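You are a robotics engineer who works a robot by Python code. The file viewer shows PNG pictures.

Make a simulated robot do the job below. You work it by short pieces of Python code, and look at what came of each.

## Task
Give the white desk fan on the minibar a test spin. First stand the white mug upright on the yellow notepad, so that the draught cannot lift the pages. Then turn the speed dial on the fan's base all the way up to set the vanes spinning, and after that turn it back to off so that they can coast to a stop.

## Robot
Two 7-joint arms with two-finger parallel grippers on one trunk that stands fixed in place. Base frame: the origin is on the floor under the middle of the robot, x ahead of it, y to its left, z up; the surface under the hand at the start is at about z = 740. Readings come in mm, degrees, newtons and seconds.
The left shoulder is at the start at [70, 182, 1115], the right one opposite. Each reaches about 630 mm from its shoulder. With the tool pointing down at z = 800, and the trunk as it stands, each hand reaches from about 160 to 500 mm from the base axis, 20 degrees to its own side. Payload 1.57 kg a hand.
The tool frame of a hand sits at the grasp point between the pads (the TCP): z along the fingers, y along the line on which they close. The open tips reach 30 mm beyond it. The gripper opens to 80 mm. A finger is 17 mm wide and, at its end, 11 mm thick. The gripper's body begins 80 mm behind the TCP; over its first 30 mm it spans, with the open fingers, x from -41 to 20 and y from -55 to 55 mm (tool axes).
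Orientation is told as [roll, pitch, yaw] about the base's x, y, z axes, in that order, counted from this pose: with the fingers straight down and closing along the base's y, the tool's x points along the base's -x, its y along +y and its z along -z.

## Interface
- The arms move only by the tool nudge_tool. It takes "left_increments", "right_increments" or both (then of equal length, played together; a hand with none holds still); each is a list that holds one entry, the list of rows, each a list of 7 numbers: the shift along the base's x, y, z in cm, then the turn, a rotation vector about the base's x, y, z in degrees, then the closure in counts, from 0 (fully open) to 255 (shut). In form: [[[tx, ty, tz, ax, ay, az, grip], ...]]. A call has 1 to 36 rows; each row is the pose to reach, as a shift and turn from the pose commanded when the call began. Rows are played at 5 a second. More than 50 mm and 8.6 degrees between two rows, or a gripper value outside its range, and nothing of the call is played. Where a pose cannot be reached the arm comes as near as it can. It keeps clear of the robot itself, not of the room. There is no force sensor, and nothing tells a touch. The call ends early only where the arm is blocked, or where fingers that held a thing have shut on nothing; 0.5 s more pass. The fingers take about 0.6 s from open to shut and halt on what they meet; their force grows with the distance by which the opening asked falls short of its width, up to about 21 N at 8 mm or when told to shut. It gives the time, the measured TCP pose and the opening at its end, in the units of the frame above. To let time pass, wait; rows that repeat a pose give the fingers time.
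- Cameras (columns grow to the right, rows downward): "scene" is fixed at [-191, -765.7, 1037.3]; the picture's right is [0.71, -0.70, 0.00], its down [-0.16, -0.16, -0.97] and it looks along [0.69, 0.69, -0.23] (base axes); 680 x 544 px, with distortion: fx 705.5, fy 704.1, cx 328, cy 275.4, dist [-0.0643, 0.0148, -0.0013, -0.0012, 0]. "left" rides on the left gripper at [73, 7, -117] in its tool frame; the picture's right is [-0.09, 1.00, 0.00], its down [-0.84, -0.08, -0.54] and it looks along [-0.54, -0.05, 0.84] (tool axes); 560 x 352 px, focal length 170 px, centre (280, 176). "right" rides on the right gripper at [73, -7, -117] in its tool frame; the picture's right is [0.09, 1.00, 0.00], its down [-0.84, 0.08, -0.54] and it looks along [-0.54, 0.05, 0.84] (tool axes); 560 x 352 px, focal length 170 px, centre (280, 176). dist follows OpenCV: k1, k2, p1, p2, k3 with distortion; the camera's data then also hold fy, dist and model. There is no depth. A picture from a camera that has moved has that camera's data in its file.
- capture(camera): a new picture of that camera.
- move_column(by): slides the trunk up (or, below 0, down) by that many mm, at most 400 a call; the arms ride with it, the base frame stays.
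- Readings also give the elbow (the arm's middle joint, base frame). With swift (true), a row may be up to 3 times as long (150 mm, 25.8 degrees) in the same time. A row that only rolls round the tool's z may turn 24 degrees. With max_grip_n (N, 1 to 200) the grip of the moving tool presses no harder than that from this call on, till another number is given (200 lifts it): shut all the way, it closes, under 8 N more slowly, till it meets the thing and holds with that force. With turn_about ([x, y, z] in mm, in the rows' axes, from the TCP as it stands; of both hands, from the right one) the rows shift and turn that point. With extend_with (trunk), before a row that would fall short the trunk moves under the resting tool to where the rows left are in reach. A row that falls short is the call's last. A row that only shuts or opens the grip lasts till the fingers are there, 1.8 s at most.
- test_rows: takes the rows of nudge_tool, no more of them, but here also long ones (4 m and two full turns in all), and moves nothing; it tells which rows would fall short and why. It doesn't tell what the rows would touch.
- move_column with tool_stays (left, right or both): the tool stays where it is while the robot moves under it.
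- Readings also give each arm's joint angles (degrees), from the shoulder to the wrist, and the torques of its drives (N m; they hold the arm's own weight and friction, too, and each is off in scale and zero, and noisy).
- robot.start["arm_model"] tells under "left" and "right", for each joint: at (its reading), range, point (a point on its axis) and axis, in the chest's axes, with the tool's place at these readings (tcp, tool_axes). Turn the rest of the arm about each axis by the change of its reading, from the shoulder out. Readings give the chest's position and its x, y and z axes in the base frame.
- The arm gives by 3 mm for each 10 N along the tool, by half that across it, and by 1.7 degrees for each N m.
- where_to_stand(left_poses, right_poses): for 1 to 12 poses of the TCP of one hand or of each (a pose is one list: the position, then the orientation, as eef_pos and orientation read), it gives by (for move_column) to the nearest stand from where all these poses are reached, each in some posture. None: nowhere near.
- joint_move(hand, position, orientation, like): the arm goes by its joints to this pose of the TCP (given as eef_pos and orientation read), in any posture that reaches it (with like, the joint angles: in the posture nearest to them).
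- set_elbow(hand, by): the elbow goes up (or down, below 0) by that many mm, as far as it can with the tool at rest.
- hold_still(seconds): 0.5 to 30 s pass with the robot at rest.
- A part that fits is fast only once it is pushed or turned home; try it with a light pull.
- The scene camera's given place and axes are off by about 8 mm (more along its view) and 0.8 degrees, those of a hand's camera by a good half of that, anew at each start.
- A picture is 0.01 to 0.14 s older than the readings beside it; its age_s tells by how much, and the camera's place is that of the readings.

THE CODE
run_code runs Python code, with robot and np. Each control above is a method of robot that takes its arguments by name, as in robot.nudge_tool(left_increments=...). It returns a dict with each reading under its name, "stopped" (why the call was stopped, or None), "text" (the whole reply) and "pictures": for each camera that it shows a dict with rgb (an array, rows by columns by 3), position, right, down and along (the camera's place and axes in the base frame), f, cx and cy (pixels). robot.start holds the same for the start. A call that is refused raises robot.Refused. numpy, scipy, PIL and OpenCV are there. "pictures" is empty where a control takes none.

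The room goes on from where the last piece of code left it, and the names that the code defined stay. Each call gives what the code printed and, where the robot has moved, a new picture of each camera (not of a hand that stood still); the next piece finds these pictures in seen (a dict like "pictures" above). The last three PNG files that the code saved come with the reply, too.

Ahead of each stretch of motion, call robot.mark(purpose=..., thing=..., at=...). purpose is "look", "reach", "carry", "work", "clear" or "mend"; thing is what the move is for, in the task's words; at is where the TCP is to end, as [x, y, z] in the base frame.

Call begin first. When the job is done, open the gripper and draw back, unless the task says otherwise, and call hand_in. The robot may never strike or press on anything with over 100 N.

Request:
begin()

```text
The code runs in /workdir/runs/start0.
time: 0.0
left_eef_pos: [329.2, -14.8, 1031.6]
left_orientation: [0.1, 0.1, 0.0]
left_finger_gap: 79.9
left_joint angles: [105.4, 3.4, -75.5, 81.9, -76.4, 106.9, -97.5]
left_joint torques: [5.68, 0.76, 2.36, -0.32, -0.02, 0.06, 0.0]
left_elbow: [278.5, 173.5, 1179.9]
right_eef_pos: [278.0, -360.6, 1047.2]
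right_orientation: [0.1, 0.1, 0.1]
right_finger_gap: 80.0
right_joint angles: [5.5, 111.3, 13.0, 99.0, 114.6, -104.0, 13.4]
right_joint torques: [3.45, 5.64, 3.01, -0.96, 0.01, -0.02, 0.0]
right_elbow: [84.4, -386.0, 1202.1]
trunk travel left (down, up): [-753.0, 187.0]
chest position: [2.8, -3.0, 1115.2]
chest axes: [[1.0, 0.0004, -0.0021], [-0.0004, 1.0, 0.0019], [0.0021, -0.0019, 1.0]]
at 0 s; pictures: scene, right, left
```

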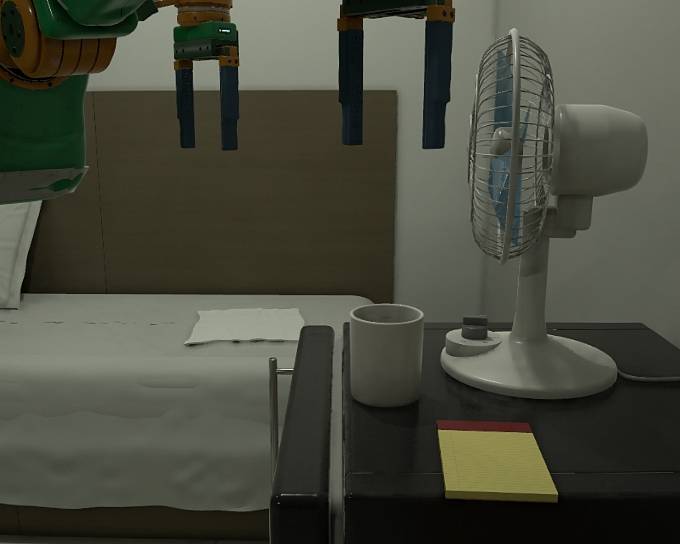

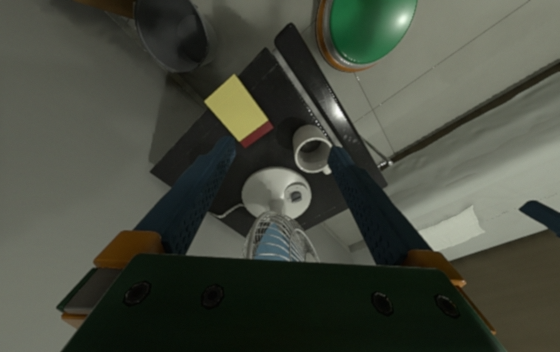

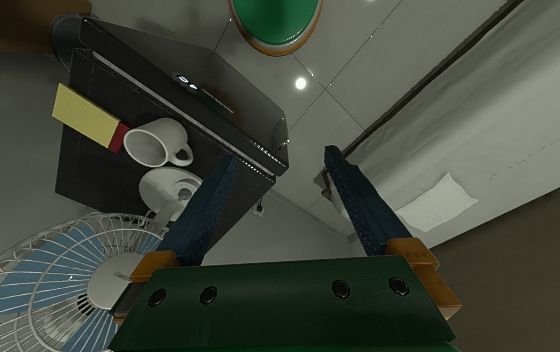

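```python
from PIL import Image
import cv2, json
s=robot.start
print(s.keys())
for k,p in s['pictures'].items():
    print(k,{a:b for a,b in p.items() if a!='rgb'})
print(s['arm_model'])
P0=s['pictures']
def crop(p,box,sc,name,gain=1.0):
    a=p['rgb'] if isinstance(p,dict) else p
    a=np.clip(255*(a/255.)**(1/gain),0,255).astype(np.uint8)
    im=Image.fromarray(a).crop(box)
    im=im.resize((int(im.width*sc),int(im.height*sc)),Image.BICUBIC); im.save(name)
crop(P0['scene'],(330,270,680,520),3.5,'a.png',1.4)
crop(P0['right'],(180,50,380,250),5.5,'b.png',1.3)
crop(P0['left'],(40,60,260,260),5,'c.png',1.3)
```

```text
dict_keys(['stopped', 'text', 'time', 'left_eef_pos', 'left_orientation', 'left_finger_gap', 'left_joint angles', 'left_joint torques', 'left_elbow', 'right_eef_pos', 'right_orientation', 'right_finger_gap', 'right_joint angles', 'right_joint torques', 'right_elbow', 'trunk travel left (down, up)', 'chest position', 'chest axes', 'pictures', 'arm_model'])
scene {'position': array([-191. , -765.7, 1037.3]), 'right': array([ 0.7095, -0.7047,  0.    ]), 'down': array([-0.16  , -0.1611, -0.9739]), 'along': array([ 0.6863,  0.691 , -0.2271]), 'f': 705.5, 'cx': 328.0, 'cy': 275.4, 'fy': 704.1, 'dist': array([-0.0643,  0.0148, -0.0013, -0.0012,  0.    ]), 'model': 'radial', 'age_s': 0.046}
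right {'position': array([ 204.2, -367.2, 1164.6]), 'right': array([-0.0941,  0.9956,  0.0015]), 'down': array([0.8374, 0.0784, 0.541 ]), 'along': array([ 0.5385,  0.0521, -0.841 ]), 'f': 169.8, 'cx': 280.0, 'cy': 176.0, 'age_s': 0.03}
left {'position': array([ 255.8,   -8.2, 1149.4]), 'right': array([ 9.130e-02,  9.958e-01, -3.000e-04]), 'down': array([ 0.838 , -0.0766,  0.5403]), 'along': array([ 0.538 , -0.0495, -0.8415]), 'f': 169.8, 'cx': 280.0, 'cy': 176.0, 'age_s': 0.024}
{'left': {'at': [105.36, 3.4, -75.54, 81.88, -76.41, 106.85, -97.51], 'range': [[-66.0, 170.0], [-23.0, 147.0], [-147.0, 147.0], [2.0, 144.0], [-164.0, 164.0], [-115.0, 115.0], [-172.0, 172.0]], 'point': [[67.6, 131.9, -0.3], [67.6, 184.2, -0.4], [130.6, 188.1, 17.0], [277.5, 175.6, 63.6], [306.9, 118.8, 87.5], [324.0, -11.1, 127.7], [324.1, -11.3, 72.7]], 'axis': [[0.0, -1.0, 0.0019], [-0.267, 0.0019, 0.9637], [-0.962, -0.0598, -0.2664], [0.2728, -0.2511, -0.9287], [-0.1247, 0.948, -0.2929], [0.9914, 0.1312, 0.0027], [-0.0031, 0.0028, 1.0]], 'slides': [False, False, False, False, False, False, False], 'tcp': [324.6, -11.7, -82.3], 'tool_axes': [[-1.0, -0.0004, -0.0031], [-0.0004, 1.0, -0.0028], [0.0031, -0.0028, -1.0]]}, 'right': {'at': [5.52, 111.32, 12.98, 98.96, 114.57, -103.95, 13.36], 'range': [[-66.0, 170.0], [-23.0, 147.0], [-147.0, 147.0], [2.0, 144.0], [-164.0, 164.0], [-115.0, 115.0], [-172.0, 172.0]], 'point': [[67.6, -127.6, 0.2], [67.6, -179.9, 0.3], [65.3, -240.9, 24.1], [81.1, -381.3, 86.5], [144.4, -387.1, 111.3], [273.7, -356.1, 144.7], [273.9, -356.2, 89.7]], 'axis': [[0.0, -1.0, 0.0019], [-0.9952, -0.0002, -0.0983], [-0.0357, -0.9309, 0.3636], [-0.3127, 0.356, 0.8806], [0.9432, 0.2261, 0.2435], [0.2323, -0.9726, 0.0034], [0.0032, -0.0028, -1.0]], 'slides': [False, False, False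, False, False, False, False], 'tcp': [274.4, -356.6, -65.3], 'tool_axes': [[-1.0, -0.0013, -0.0032], [-0.0012, 1.0, -0.0028], [0.0032, -0.0028, -1.0]]}}
at 0 s; pictures: a.png, b.png, c.png
```

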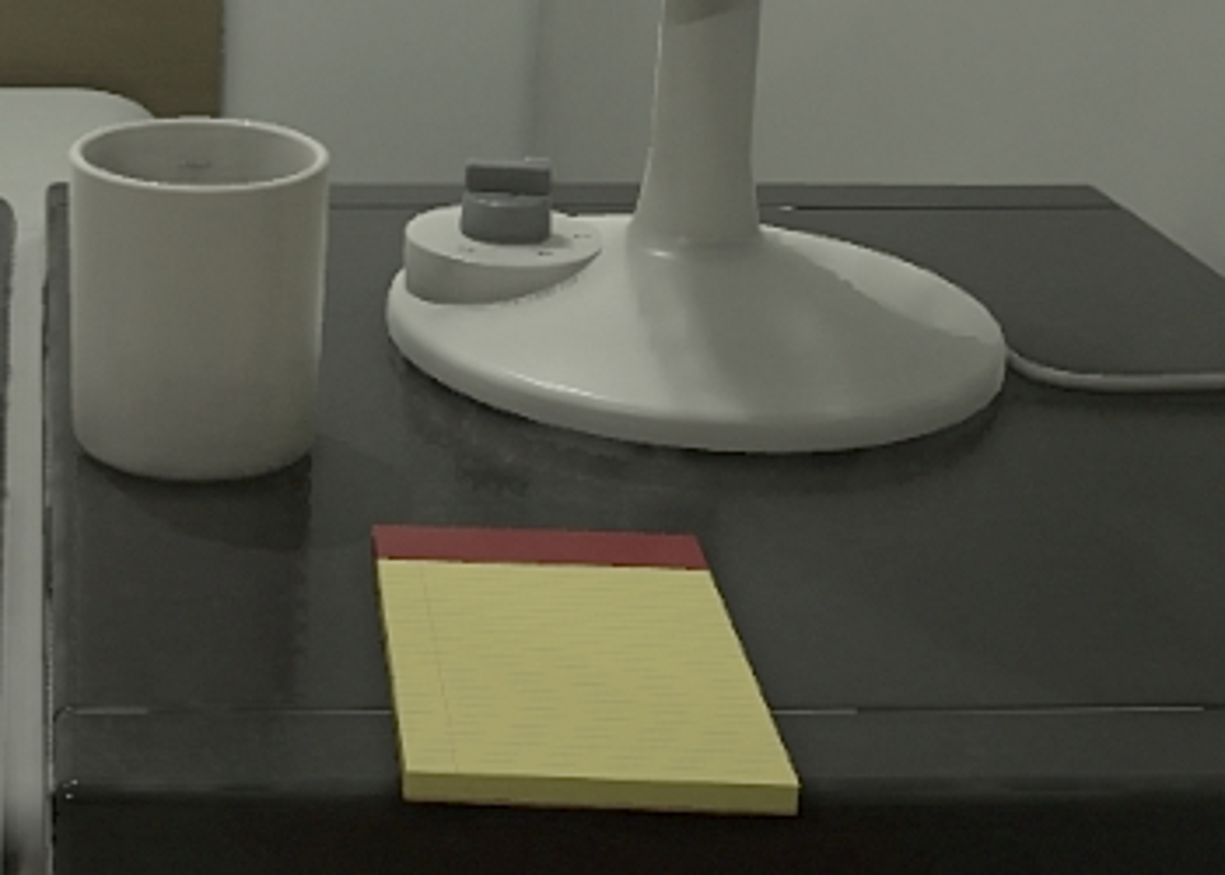

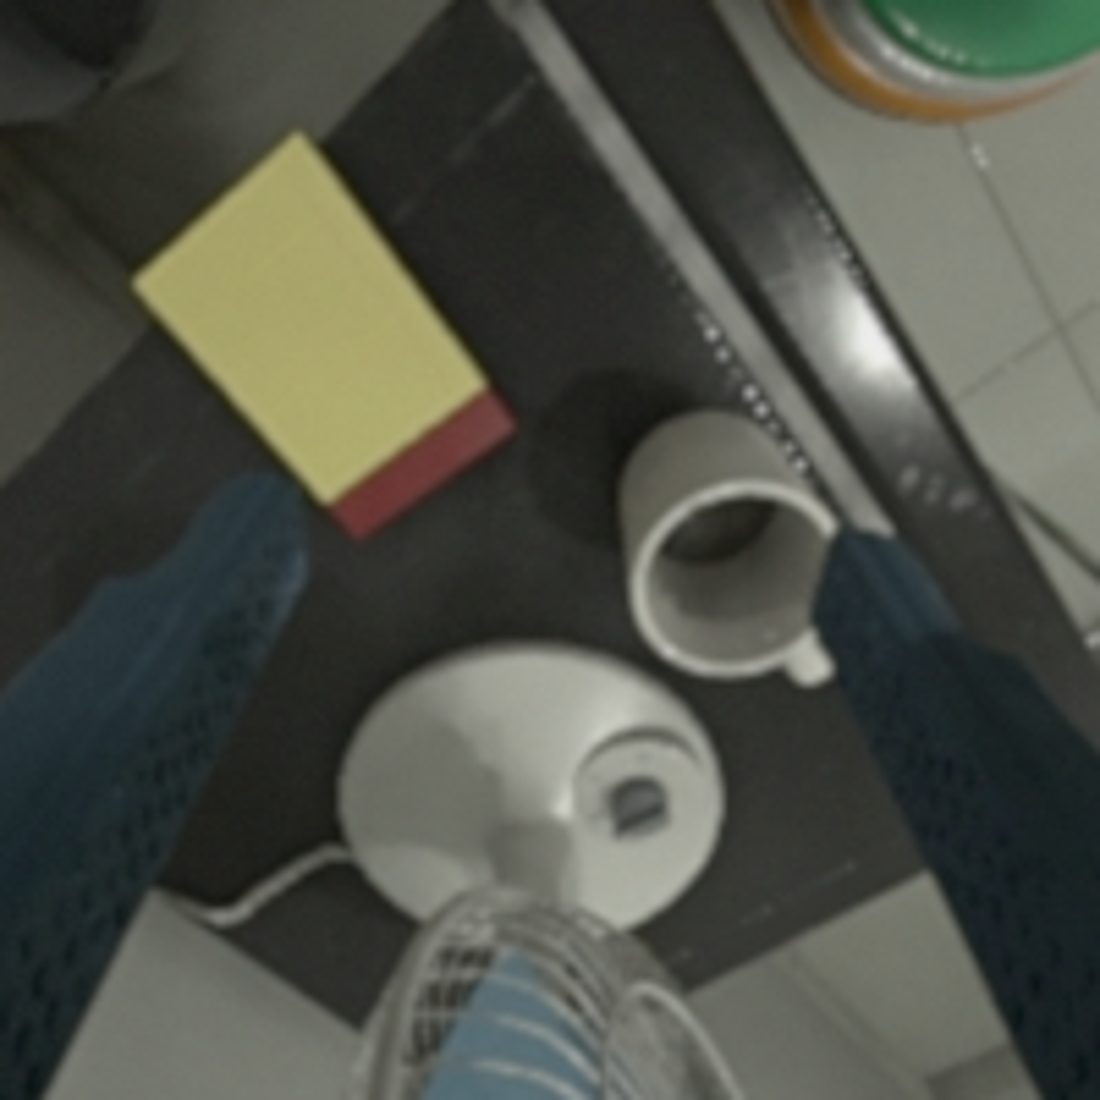

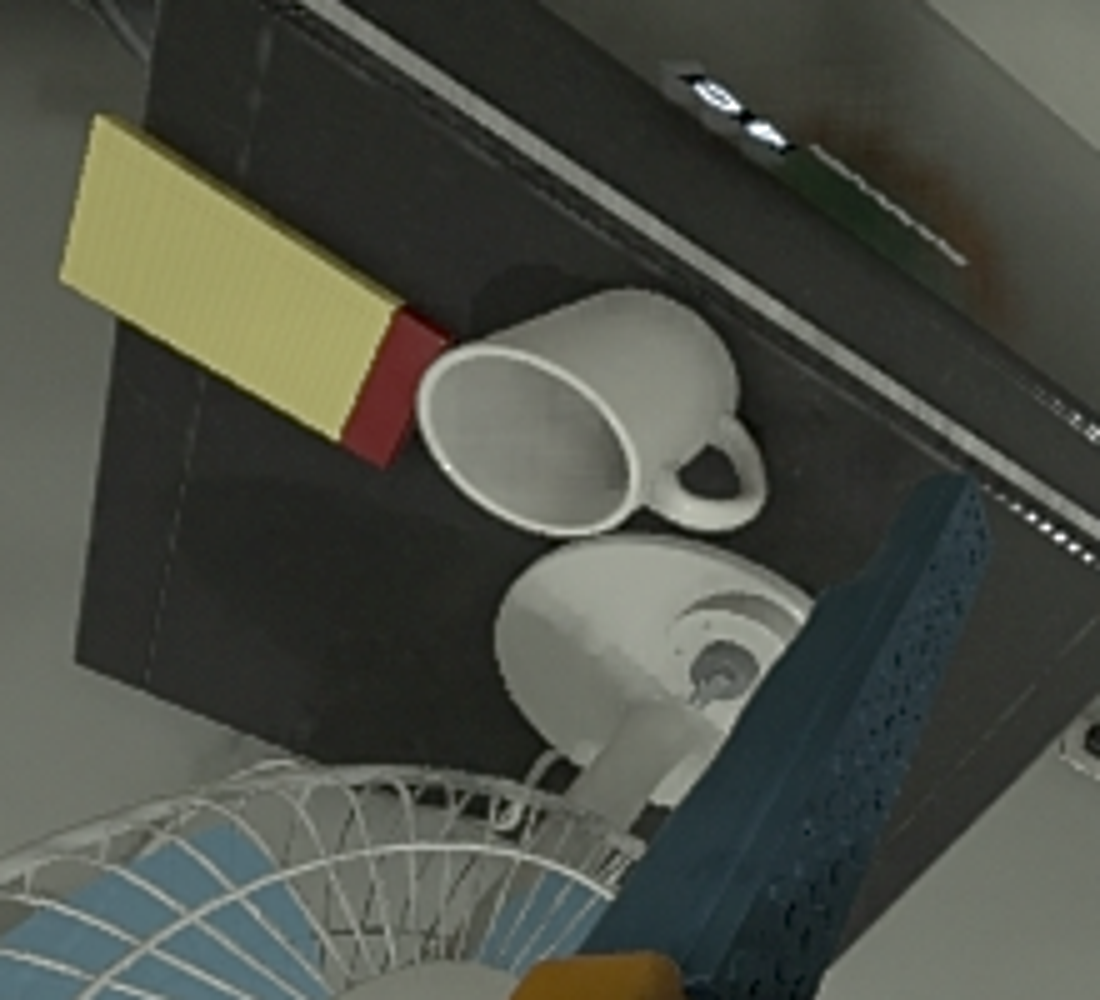

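```python
from scipy.spatial.transform import Rotation as Rot
from scipy.optimize import least_squares
np.set_printoptions(precision=1,suppress=True,linewidth=150)
def ray(p,u,v):
    if 'dist' in p and p['dist'] is not None:
        K=np.array([[p['f'],0,p['cx']],[0,p.get('fy',p['f']),p['cy']],[0,0,1]])
        x,y=cv2.undistortPoints(np.array([[[u,v]]],float),K,np.array(p['dist'],float))[0,0]
    else:
        x,y=(u-p['cx'])/p['f'],(v-p['cy'])/p['f']
    d=np.array(p['right'])*x+np.array(p['down'])*y+np.array(p['along'])
    return np.array(p['position'],float),d/np.linalg.norm(d)
def proj(p,X):
    X=np.atleast_2d(X)-p['position']
    c=np.stack([X@p['right'],X@p['down'],X@p['along']],1)
    x,y=c[:,0]/c[:,2],c[:,1]/c[:,2]
    if 'dist' in p and p['dist'] is not None:
        k1,k2,p1,p2,k3=p['dist']; r2=x*x+y*y; m=1+k1*r2+k2*r2*r2
        x,y=x*m+2*p1*x*y+p2*(r2+2*x*x), y*m+p1*(r2+2*y*y)+2*p2*x*y
    return np.stack([p['cx']+p['f']*x,p['cy']+p.get('fy',p['f'])*y],1)
def onz(p,u,v,z):
    o,d=ray(p,u,v); return o+d*(z-o[2])/d[2]
def tri(obs):
    A=np.zeros((3,3));b=np.zeros(3)
    for p,u,v in obs:
        o,d=ray(p,u,v);M=np.eye(3)-np.outer(d,d);A+=M;b+=M@o
    X=np.linalg.solve(A,b)
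    return X,[proj(p,X)[0]-[u,v] for p,u,v in obs]
S=lambda x,y:(P0['scene'],330+x/3.5,270+y/3.5)
Rr=lambda x,y:(P0['right'],180+x/5.5,50+y/5.5)
L=lambda x,y:(P0['left'],40+x/5,60+y/5)
pts={'padFL':[S(405,770),Rr(298,130),L(97,115)],
'padFR':[S(799,786),Rr(132,285),L(60,277)],
'padBL':[S(372,525),Rr(517,428),L(446,342)],
'padBR':[S(697,535),Rr(358,541),L(385,468)],
'padYL':[S(378,558),Rr(487,390),L(398,307)],
'padYR':[S(709,570),Rr(329,506),L(340,440)],
'dial':[S(508,162),Rr(640,815),L(714,688)],
'corner':[S(1090,185),Rr(160,888)],
'corner2':[Rr(0,490),L(77,660)]
}
for k,o in pts.items(): print(k,*tri(o))
```

```text
padFL [ 234.2 -468.6  741.8] [array([-3.4, -2.1]), array([-2.6,  4.3]), array([-0.1, -4.4])]
padFR [ 294.9 -538.8  740.6] [array([ 0.1, -2. ]), array([-1.1,  2.7]), array([ 0.3, -3.4])]
padBL [ 341.5 -377.2  739.7] [array([-4.3, -2.8]), array([-3.3,  2.6]), array([ 1.6, -2.7])]
padBR [ 403.1 -448.5  738.6] [array([-2. , -2.1]), array([-2. ,  1.7]), array([ 1.5, -2.2])]
padYL [ 324.8 -391.5  739.4] [array([-4.6, -2.4]), array([-3.1,  2.3]), array([ 1.5, -2.3])]
padYR [ 386.  -462.2  738.3] [array([-1.9, -2.3]), array([-2.1,  1.7]), array([ 1.6, -2.3])]
dial [ 524.8 -295.9  790. ] [array([-4.7, -0.2]), array([-2.4,  2.5]), array([ 0.8, -2. ])]
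corner [ 529.9 -512.6  835. ] [array([10., -8.]), array([ 3.8, -3.8])]
corner2 [ 407.8 -568.3  816.2] [array([ 4.8, 22.3]), array([-12.2, -20.2])]
at 0 s; pictures: none, as the robot has not moved
```

```python
def toolR(o):
    return Rot.from_euler('xyz',o,degrees=True).as_matrix()@np.diag([-1,1,-1.])
from PIL import ImageDraw
def show(p,box,sc,name,gain=1.0,pts=None,lines=None):
    a=np.clip(255*(p['rgb']/255.)**(1/gain),0,255).astype(np.uint8)
    im=Image.fromarray(a).crop(box)
    im=im.resize((int(im.width*sc),int(im.height*sc)),Image.BICUBIC)
    d=ImageDraw.Draw(im)
    f=lambda uv:[((u+.5-box[0])*sc,(v+.5-box[1])*sc) for u,v in uv]
    if pts is not None:
        for x,y in f(proj(p,np.array(pts))): d.ellipse((x-2,y-2,x+2,y+2),fill=(255,0,0))
    for l in lines or []:
        d.line(f(proj(p,np.array(l))),fill=(255,0,0),width=1)
    im.save(name)
def tips(pos,o,gap):
    R=toolR(o);out=[]
    for sg in(-1,1):
        out.append([np.array(pos)+R@np.array([x,sg*(gap/2+y),30]) for x,y in[(-8.5,0),(8.5,0),(8.5,11),(-8.5,11),(-8.5,0)]])
    return out
TL=tips(s['left_eef_pos'],s['left_orientation'],80);TR=tips(s['right_eef_pos'],s['right_orientation'],80)
show(P0['scene'],(150,0,470,170),4,'a.png',1.6,lines=TL+TR)
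show(P0['right'],(170,110,400,260),5,'b.png',1.6,lines=TR)
show(P0['left'],(170,110,400,260),5,'c.png',1.6,lines=TL)
```

```text
at 0 s; pictures: a.png, b.png, c.png
```

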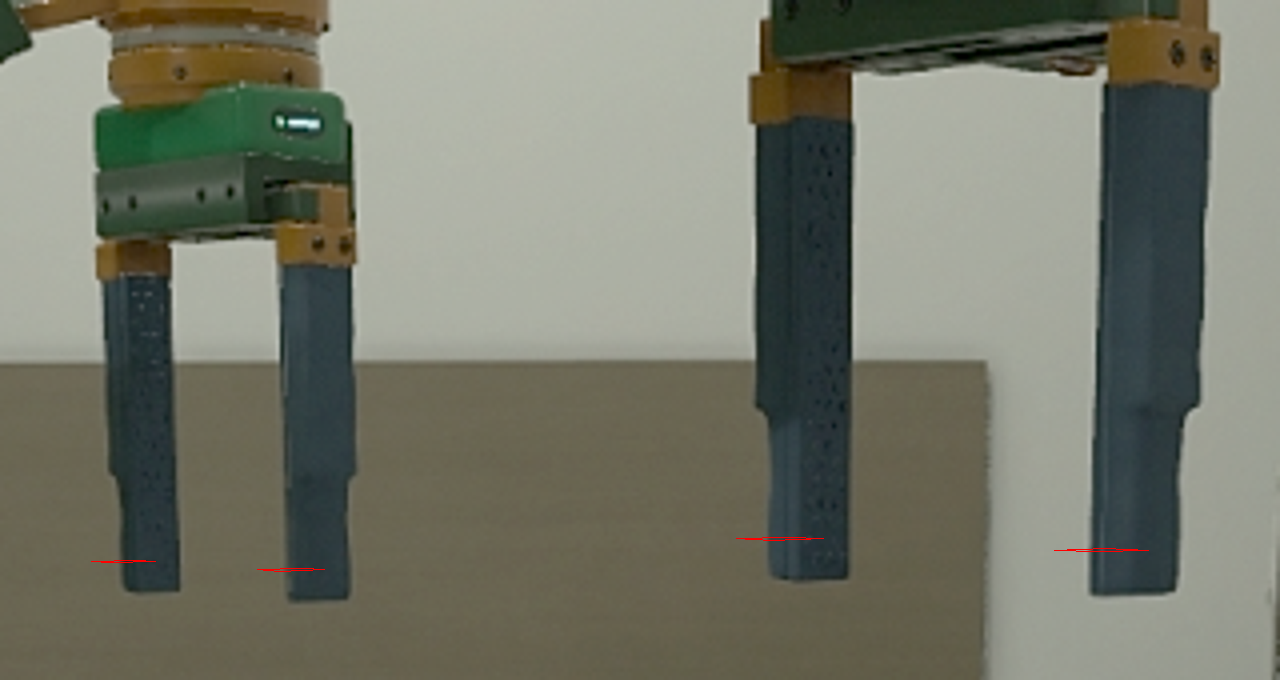

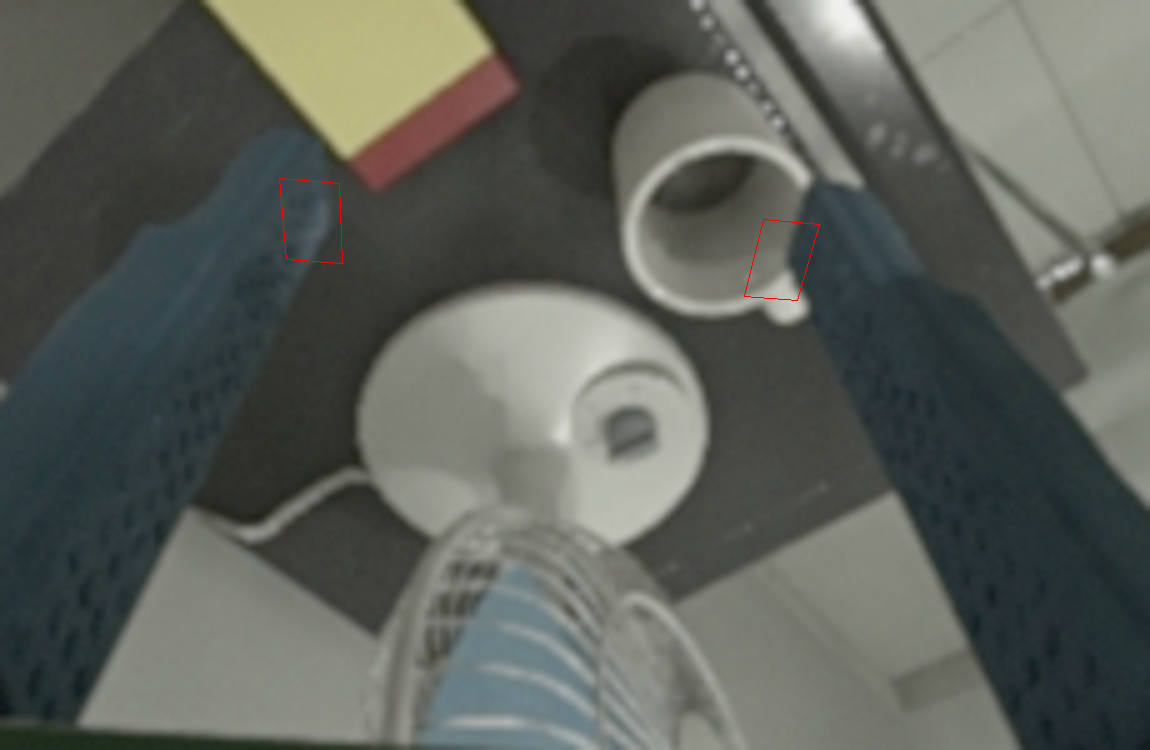

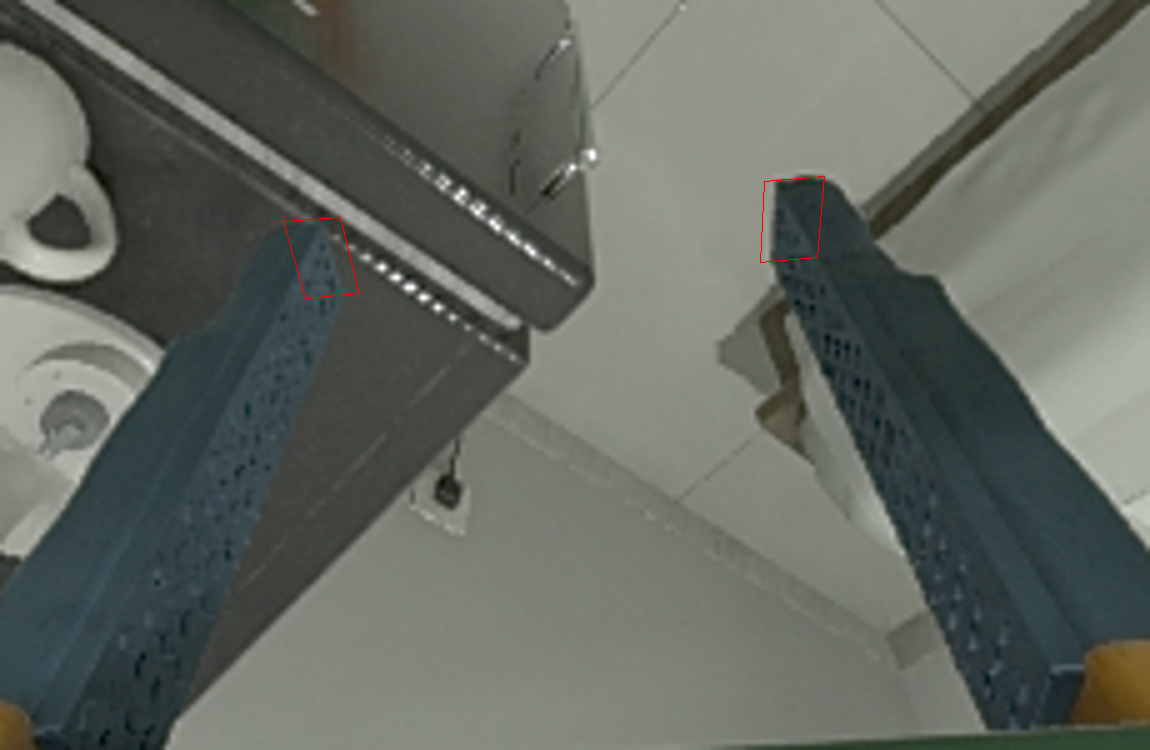

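```python
show(P0['scene'],(435,300,525,370),14,'a.png',1.3)
show(P0['right'],(50,0,500,352),3,'b.png',1.7)
show(P0['left'],(30,0,480,352),3,'c.png',1.7)
```

```text
at 0 s; pictures: a.png, b.png, c.png
```

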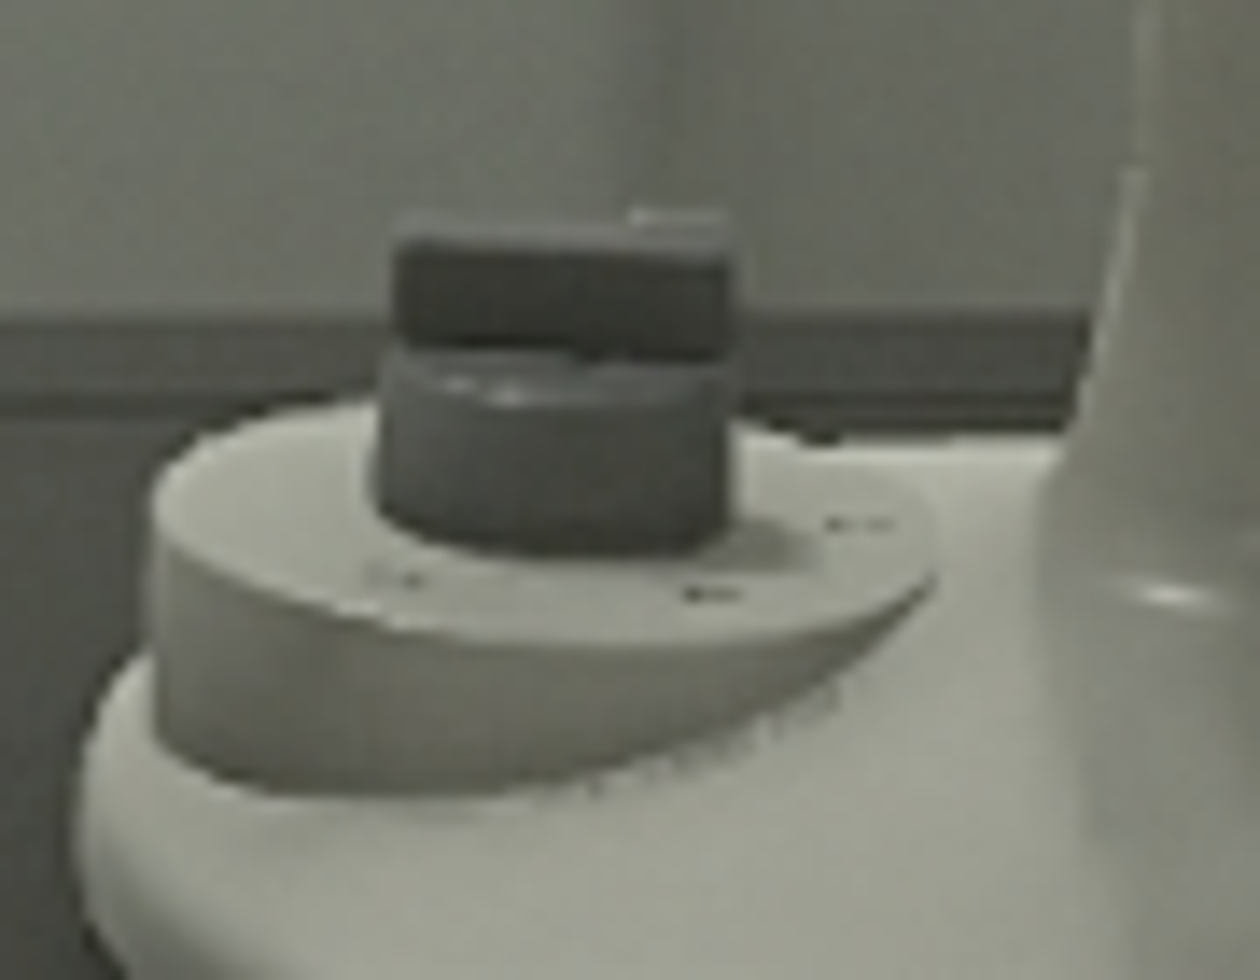

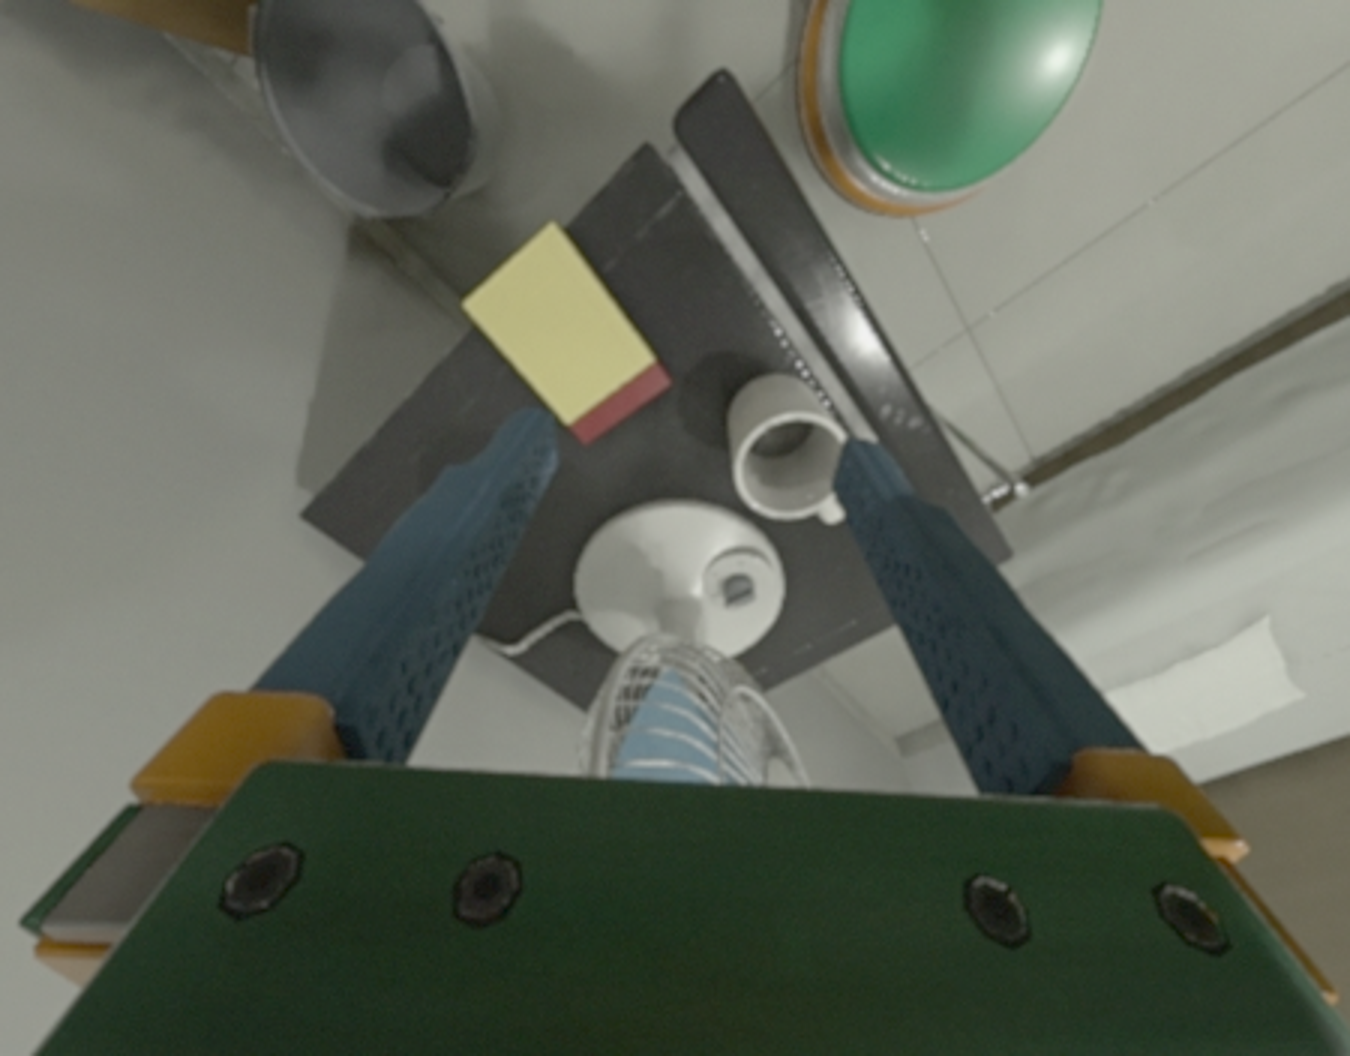

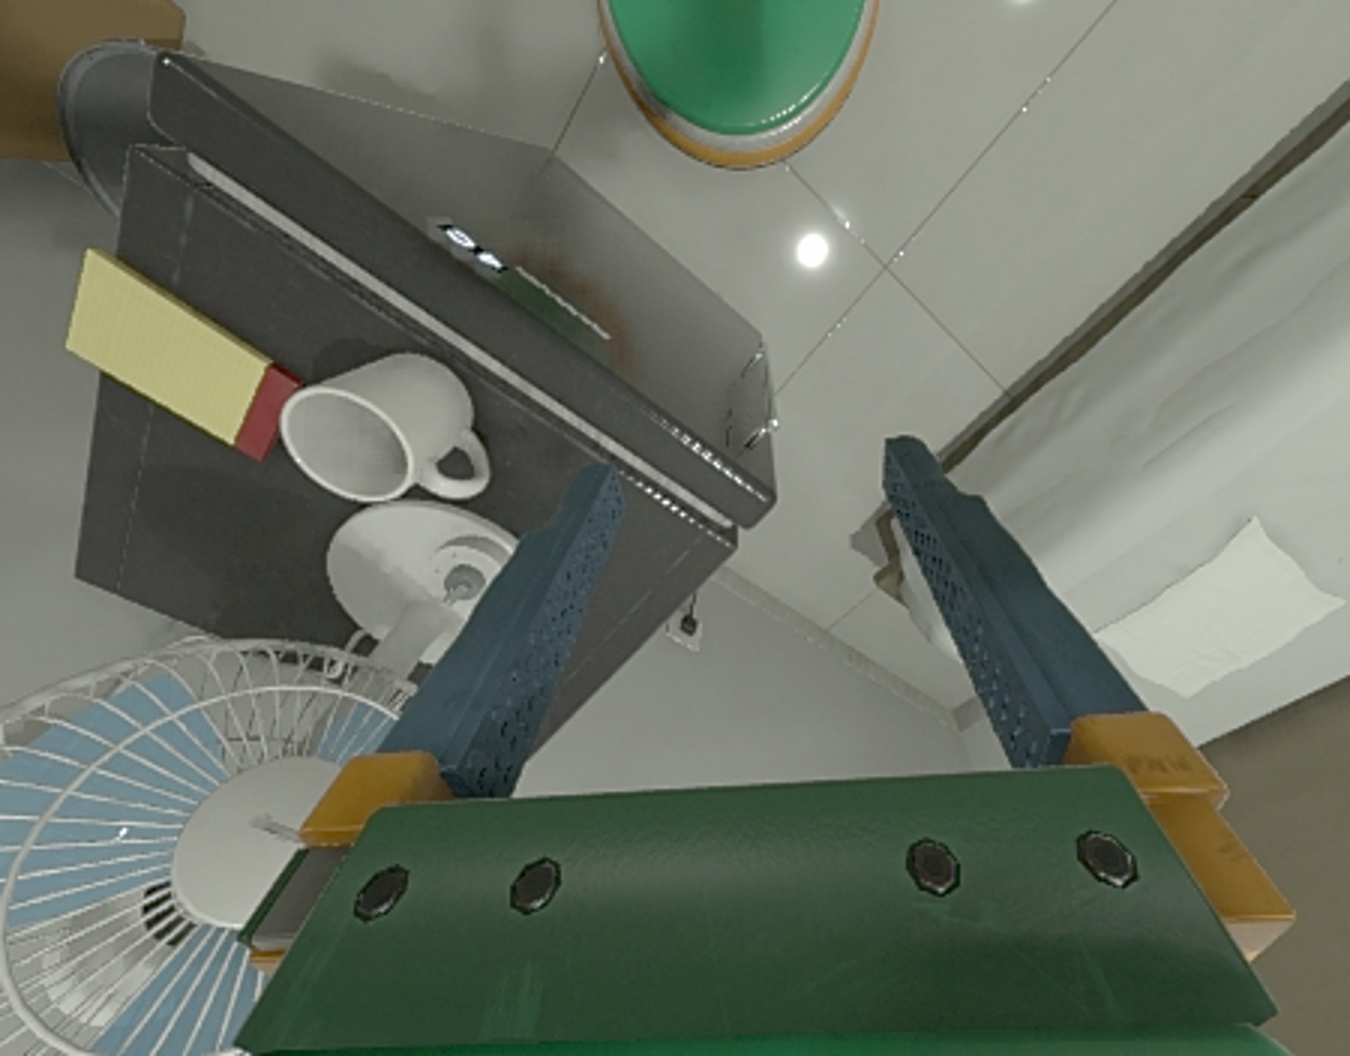

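```python
def show(p,box,sc,name,gain=1.0,pts=None,lines=None):
    a=np.clip(255*(p['rgb']/255.)**(1/gain),0,255).astype(np.uint8)
    im=Image.fromarray(a).crop(box)
    im=im.resize((int(im.width*sc),int(im.height*sc)),Image.BICUBIC)
    d=ImageDraw.Draw(im)
    f=lambda uv:[((u-box[0])*sc,(v-box[1])*sc) for u,v in uv]
    if pts is not None:
        for x,y in f(proj(p,np.array(pts))): d.ellipse((x-2,y-2,x+2,y+2),fill=(255,0,0))
    for l in lines or []:
        d.line(f(proj(p,np.array(l))),fill=(255,0,0),width=1)
    im.save(name)
def corr(p,c):
    # c: 3 shifts, 3 rot (deg) in camera axes
    M=np.stack([p['right'],p['down'],p['along']],1)
    q=dict(p); q['position']=p['position']+M@c[:3]
    M2=M@Rot.from_rotvec(np.radians(c[3:6])).as_matrix()
    q['right'],q['down'],q['along']=M2.T
    return q
for k in P0: P0[k]['name']=k
S2=lambda x,y:(P0['scene'],150+x/4,y/4)
S1=lambda x,y:(P0['scene'],x,y)
R3=lambda x,y:(P0['right'],50+x/3,y/3)
L3=lambda x,y:(P0['left'],30+x/3,y/3)
R5=lambda x,y:(P0['right'],170+x/5,110+y/5)
L5=lambda x,y:(P0['left'],170+x/5,110+y/5)
W={k:pts[k] for k in pts if k.startswith('pad')}
W['c1']=[S(60,797),R3(648,143),L3(131,147)]
W['c2']=[R3(299,516),L3(76,577)]
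W['c3']=[S(50,185),L5(528,362)]
W['hand']=[S1(273,360),R3(1021,489),L3(774,424)]
W['tw1']=[S1(184,344),L3(1344,602)]
W['tw2']=[R3(1270,617),L3(1255,518)]
W['tw3']=[R3(1305,696),L3(1344,602)]
W['dial']=[(P0['scene'],435+563/14,300+235/14),Rr(640,820),L(714,688)]
W['tw2'].append(S1(184,344)); W['tw3'].append(S1(197,310)); del W['tw1']
W['tw4']=[S1(298,308),L3(1187,697)]
names=list(W)
X0=np.array([tri(W[k])[0] for k in names])
Rl,Rrr=toolR(s['left_orientation']),toolR(s['right_orientation'])
pl,pr=np.array(s['left_eef_pos']),np.array(s['right_eef_pos'])
tl=lambda v:pl+Rl@np.array(v,float); tr=lambda v:pr+Rrr@np.array(v,float)
def res(x,verbose=False):
    C={'scene':x[0:6],'right':x[6:12],'left':x[12:18]}
    sx,sz,a,b,tx,ty=x[18:24]; X=x[24:].reshape(-1,3)
    r=[x[0:6]/[6,6,10,.7,.7,.7],x[6:12]/[4,4,6,.5,.5,.5],x[12:18]/[4,4,6,.5,.5,.5],[(sx-19)/2,(tx-8)/.7,(ty-41)/1.2]]
    def ob(Xw,o,sg,n=''):
        e=proj(corr(o[0],C[o[0]['name']]),Xw)[0]-o[1:]
        if verbose: print(n,o[0]['name'],e)
        r.append(e/sg)
    for k,Xw in zip(names,X):
        for o in W[k]: ob(Xw,o,(0.5 if k.startswith('pad') else 1.0)*(1.5 if o[0]['name']=='scene' else 1),k)
    for y,o,o2,o3 in zip([-a,-b,b,a],[R3(261,880),R3(487,889),R3(997,910),R3(1191,918)],[L3(381,892),L3(535,885),L3(933,867),L3(1107,858)],[S2(231,191),S2(201,195),S2(132,203),S2(104,206)]):
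        ob(tr([sx,y,sz]),o,.7,'scr');ob(tl([sx,y,sz]),o2,.7,'scr');ob(tl([sx,y,sz]),o3,1,'scr')
    for Xw,o in[(tl([0,45.5,30]),S2(152,591)),(tl([0,-45.5,30]),S2(319,600)),(tr([0,45.5,30]),S2(809,579)),(tr([0,-45.5,30]),S2(1133,594))]: ob(Xw,o,.8,'tip')
    for Xw,o in[(tl([tx,-ty,30]),L5(322,221)),(tl([tx,ty,30]),L5(779,181)),(tr([tx,-ty,30]),R5(315,133)),(tr([tx,ty,30]),R5(814,181))]): ob(Xw,o,1.2,'tipc')
    pz=[X[names.index(k)][2] for k in names if k.startswith('pad')]
    r.append((np.array(pz)-np.mean(pz))/.5)
    return np.concatenate(r)
x0=np.concatenate([np.zeros(18),[19,-92,37,20,8,41],X0.ravel()])
sol=least_squares(res,x0,loss='soft_l1');x=sol.x
res(x,True)
print(x[:18].reshape(3,6),x[18:24])
for k,X in zip(names,x[24:].reshape(-1,3)):print(k,X)
CAL={'scene':x[0:6],'right':x[6:12],'left':x[12:18]}
```

```text
Traceback (most recent call last):
  File "code5", line 56
    for Xw,o in[(tl([tx,-ty,30]),L5(322,221)),(tl([tx,ty,30]),L5(779,181)),(tr([tx,-ty,30]),R5(315,133)),(tr([tx,ty,30]),R5(814,181))]): ob(Xw,o,1.2,'tipc')
                                                                                                                                      ^
SyntaxError: unmatched ')'
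at 0 s; pictures: none, as the robot has not moved
```

```python
def show(p,box,sc,name,gain=1.0,pts=None,lines=None):
    a=np.clip(255*(p['rgb']/255.)**(1/gain),0,255).astype(np.uint8)
    im=Image.fromarray(a).crop(box)
    im=im.resize((int(im.width*sc),int(im.height*sc)),Image.BICUBIC)
    d=ImageDraw.Draw(im)
    f=lambda uv:[((u-box[0])*sc,(v-box[1])*sc) for u,v in uv]
    if pts is not None:
        for x,y in f(proj(p,np.array(pts))): d.ellipse((x-2,y-2,x+2,y+2),fill=(255,0,0))
    for l in lines or []:
        d.line(f(proj(p,np.array(l))),fill=(255,0,0),width=1)
    im.save(name)
def corr(p,c):
    M=np.stack([p['right'],p['down'],p['along']],1)
    q=dict(p); q['position']=p['position']+M@c[:3]
    M2=M@Rot.from_rotvec(np.radians(c[3:6])).as_matrix()
    q['right'],q['down'],q['along']=M2.T
    return q
for k in P0: P0[k]['name']=k
S2=lambda x,y:(P0['scene'],150+x/4,y/4)
S1=lambda x,y:(P0['scene'],x,y)
R3=lambda x,y:(P0['right'],50+x/3,y/3)
L3=lambda x,y:(P0['left'],30+x/3,y/3)
R5=lambda x,y:(P0['right'],170+x/5,110+y/5)
L5=lambda x,y:(P0['left'],170+x/5,110+y/5)
W={k:pts[k] for k in pts if k.startswith('pad')}
W['c1']=[S(60,797),R3(648,143),L3(131,147)]
W['c2']=[R3(299,516),L3(76,577)]
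W['c3']=[S(50,185),L5(528,362)]
W['hand']=[S1(273,360),R3(1021,489),L3(774,424)]
W['tw2']=[R3(1270,617),L3(1255,518),S1(184,344)]
W['tw3']=[R3(1305,696),L3(1344,602),S1(197,310)]
W['dial']=[(P0['scene'],435+563/14,300+235/14),Rr(640,820),L(714,688)]
W['tw4']=[S1(298,308),L3(1187,697)]
names=list(W)
X0=np.array([tri(W[k])[0] for k in names])
Rl,Rrr=toolR(s['left_orientation']),toolR(s['right_orientation'])
pl,pr=np.array(s['left_eef_pos']),np.array(s['right_eef_pos'])
tl=lambda v:pl+Rl@np.array(v,float); tr=lambda v:pr+Rrr@np.array(v,float)
def res(x,verbose=False):
    C={'scene':x[0:6],'right':x[6:12],'left':x[12:18]}
    sx,sz,a,b,tx,ty=x[18:24]; X=x[24:].reshape(-1,3)
    r=[x[0:6]/[6,6,10,.7,.7,.7],x[6:12]/[4,4,6,.5,.5,.5],x[12:18]/[4,4,6,.5,.5,.5],[(sx-19)/2,(tx-8)/.7,(ty-41)/1.2]]
    def ob(Xw,o,sg,n=''):
        e=proj(corr(o[0],C[o[0]['name']]),Xw)[0]-o[1:]
        if verbose: print(n,o[0]['name'],e)
        r.append(e/sg)
    for k,Xw in zip(names,X):
        for o in W[k]: ob(Xw,o,(0.5 if k.startswith('pad') else 1.0)*(1.5 if o[0]['name']=='scene' else 1),k)
    for y,o,o2,o3 in zip([-a,-b,b,a],[R3(261,880),R3(487,889),R3(997,910),R3(1191,918)],[L3(381,892),L3(535,885),L3(933,867),L3(1107,858)],[S2(231,191),S2(201,195),S2(132,203),S2(104,206)]):
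        ob(tr([sx,y,sz]),o,.7,'scr');ob(tl([sx,y,sz]),o2,.7,'scr');ob(tl([sx,y,sz]),o3,1,'scr')
    ob(tl([0,45.5,30]),S2(152,591),.8,'tip');ob(tl([0,-45.5,30]),S2(319,600),.8,'tip')
    ob(tr([0,45.5,30]),S2(809,579),.8,'tip');ob(tr([0,-45.5,30]),S2(1133,594),.8,'tip')
    ob(tl([tx,-ty,30]),L5(322,221),1.2,'tc');ob(tl([tx,ty,30]),L5(779,181),1.2,'tc')
    ob(tr([tx,-ty,30]),R5(315,133),1.2,'tc');ob(tr([tx,ty,30]),R5(814,181),1.2,'tc')
    pz=[X[names.index(k)][2] for k in names if k.startswith('pad')]
    r.append((np.array(pz)-np.mean(pz))/.5)
    return np.concatenate(r)
x0=np.concatenate([np.zeros(18),[19,-92,37,20,8,41],X0.ravel()])
sol=least_squares(res,x0,loss='soft_l1');x=sol.x
res(x,True)
print(x[:18].reshape(3,6),x[18:24])
for k,X in zip(names,x[24:].reshape(-1,3)):print(k,X)
CAL={'scene':x[0:6],'right':x[6:12],'left':x[12:18]}
```

```text
padFL scene [0.1 0.2]
padFL right [0.2 0.6]
padFL left [-0.1 -0.4]
padFR scene [ 0.2 -0.1]
padFR right [ 0.4 -0.3]
padFR left [-0.1  0.1]
padBL scene [-0. -0.]
padBL right [-0.3  0.2]
padBL left [ 0.2 -0.3]
padBR scene [-0.   0.1]
padBR right [-0.  -0.1]
padBR left [0.1 0.1]
padYL scene [-0.3 -0.1]
padYL right [-0.3 -0.2]
padYL left [0.  0.4]
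padYR scene [-0.1 -0.3]
padYR right [-0.2 -0.3]
padYR left [0.  0.2]
c1 scene [ 0.7 -0.3]
c1 right [-0.  -0.2]
c1 left [ 0.4 -0.5]
c2 right [-0.   0.2]
c2 left [-0.  -0.3]
c3 scene [-0.1  0.1]
c3 left [-0.1  0.1]
hand scene [-0.5  0.4]
hand right [0.2 0.2]
hand left [-0.4  0.4]
tw2 right [-0.6 -0.3]
tw2 left [ 0.4 -0.2]
tw2 scene [ 0.2 -0.6]
tw3 right [ 0.4 -0.2]
tw3 left [ 0.1 -0.1]
tw3 scene [0.8 0.2]
dial scene [-0.4  1.7]
dial right [0.6 1.4]
dial left [-0.9  0.2]
tw4 scene [-0.3  0.2]
tw4 left [-0.1  0.3]
scr right [ 0.1 -0. ]
scr left [0.  0.1]
scr scene [ 0. -0.]
scr right [-0.1  0. ]
scr left [ 0. -0.]
scr scene [ 0.1 -0.2]
scr right [-0.2  0. ]
scr left [ 0.  -0.2]
scr scene [ 0.  -0.1]
scr right [0.2 0. ]
scr left [-0.   0.1]
scr scene [ 0.2 -0.1]
tip scene [-0.1 -0.1]
tip scene [-0.1  0.2]
tip scene [ 0.  -0.1]
tip scene [-0.1  0. ]
tc left [-0.5  0.4]
tc left [ 0.  -0.1]
tc right [0.6 0.7]
tc right [-0.4 -0.2]
[[ 0.5 -8.4  3.4  0.2 -0.6 -0.1]
 [-3.   3.9 16.6 -0.2  0.  -0. ]
 [ 0.6 -1.9  6.2 -0.1 -0.2  0.5]] [ 19.3 -89.2  34.   18.6   8.2  41.7]
padFL [ 240.  -460.   746.7]
padFR [ 298.6 -528.8  746.6]
padBL [ 343.1 -371.4  746.7]
padBR [ 402.5 -440.9  746.7]
padYL [ 327.1 -385.4  746.6]
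padYR [ 386.  -454.3  746.5]
c1 [ 189.1 -398.5  735.5]
c2 [ 508.  -717.5  736. ]
c3 [539.6 -48.8 736.6]
hand [436.   -3.8 691.3]
tw2 [752.9 739.6 464.9]
tw3 [942.  956.9 473. ]
dial [ 520.3 -292.8  799.1]
tw4 [1186.3  784.6  466.3]
at 0 s; pictures: none, as the robot has not moved
```

```python
Q={k:corr(P0[k],CAL[k]) for k in P0}
def C_(o): return (Q[o[0]['name']],o[1],o[2])
def circ(c,r,n=(0,0,1),N=200):
    n=np.array(n,float);n/=np.linalg.norm(n)
    a=np.cross(n,[1,0,0.01]);a/=np.linalg.norm(a);b=np.cross(n,a)
    t=np.linspace(0,2*np.pi,N)
    return np.array(c)+r*(np.outer(np.cos(t),a)+np.outer(np.sin(t),b))
def fitc(obs,x0):
    def f(x):
        c=circ(x[:3],x[3],N=1500)
        return [np.min(np.linalg.norm(proj(o[0],c)-o[1:],axis=1)) for o in obs]
    so=least_squares(f,x0,diff_step=1e-4);return so.x,so.fun
rim=[S(69,153),S(330,156),S(200,118),S(200,192),S(120,183),S(290,182),Rr(629,590),Rr(745,479),Rr(730,678),Rr(665,508),Rr(660,655),Rr(815,503),L(417,405),L(485,344),L(642,480),L(575,537),L(470,497),L(590,392)]
xm,e=fitc([C_(o) for o in rim],[370,-290,830,40]);print('rim',xm,e)
SD=lambda x,y:(P0['scene'],435+x/14,300+y/14)
plat=[SD(150,510),SD(940,535),SD(600,648),SD(300,600),SD(300,410),SD(850,615),Rr(578,790),Rr(645,738),Rr(702,790),L(725,610),L(668,660)]
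xp,e=fitc([C_(o) for o in plat],[520,-292,775,30]);print('plat',xp,e)
base=[S(388,305),S(1005,350),S(750,420),S(500,385),Rr(338,800),Rr(724,800),Rr(530,645),L(496,640),L(650,540)]
xb,e=fitc([C_(o) for o in base],[550,-340,750,90]);print('base',xb,e)
print('handle', tri([C_(Rr(815,675)),C_(L(715,525))]))
ln=[circ(xm[:3],xm[3]),circ([xm[0],xm[1],738],xm[3]),circ(xp[:3],xp[3]),circ(xb[:3],xb[3]),circ([xp[0],xp[1],790],15)]
show(Q['scene'],(330,270,680,520),3.5,'a.png',1.4,lines=ln)
show(Q['right'],(180,50,380,250),5.5,'b.png',1.3,lines=ln)
show(Q['left'],(40,60,260,260),5,'c.png',1.3,lines=ln)
```

```text
rim [ 367.2 -282.8  834.1   40.5] [0.3 0.6 0.1 0.2 0.2 0.4 0.2 0.5 0.5 0.9 0.3 0.  0.4 0.  0.4 0.2 0.1 0.7]
plat [ 519.3 -293.1  775.4   34.3] [0.  0.3 0.3 0.2 0.4 0.  0.8 0.8 0.6 0.1 0.2]
base [ 556.7 -346.4  751.8  105.7] [0.6 0.1 0.9 0.8 0.5 0.5 1.  0.6 0.1]
handle (array([ 415.5, -236.7,  816.9]), [array([-0.1,  0.5]), array([-0. , -0.6])])
at 0 s; pictures: a.png, b.png, c.png
```

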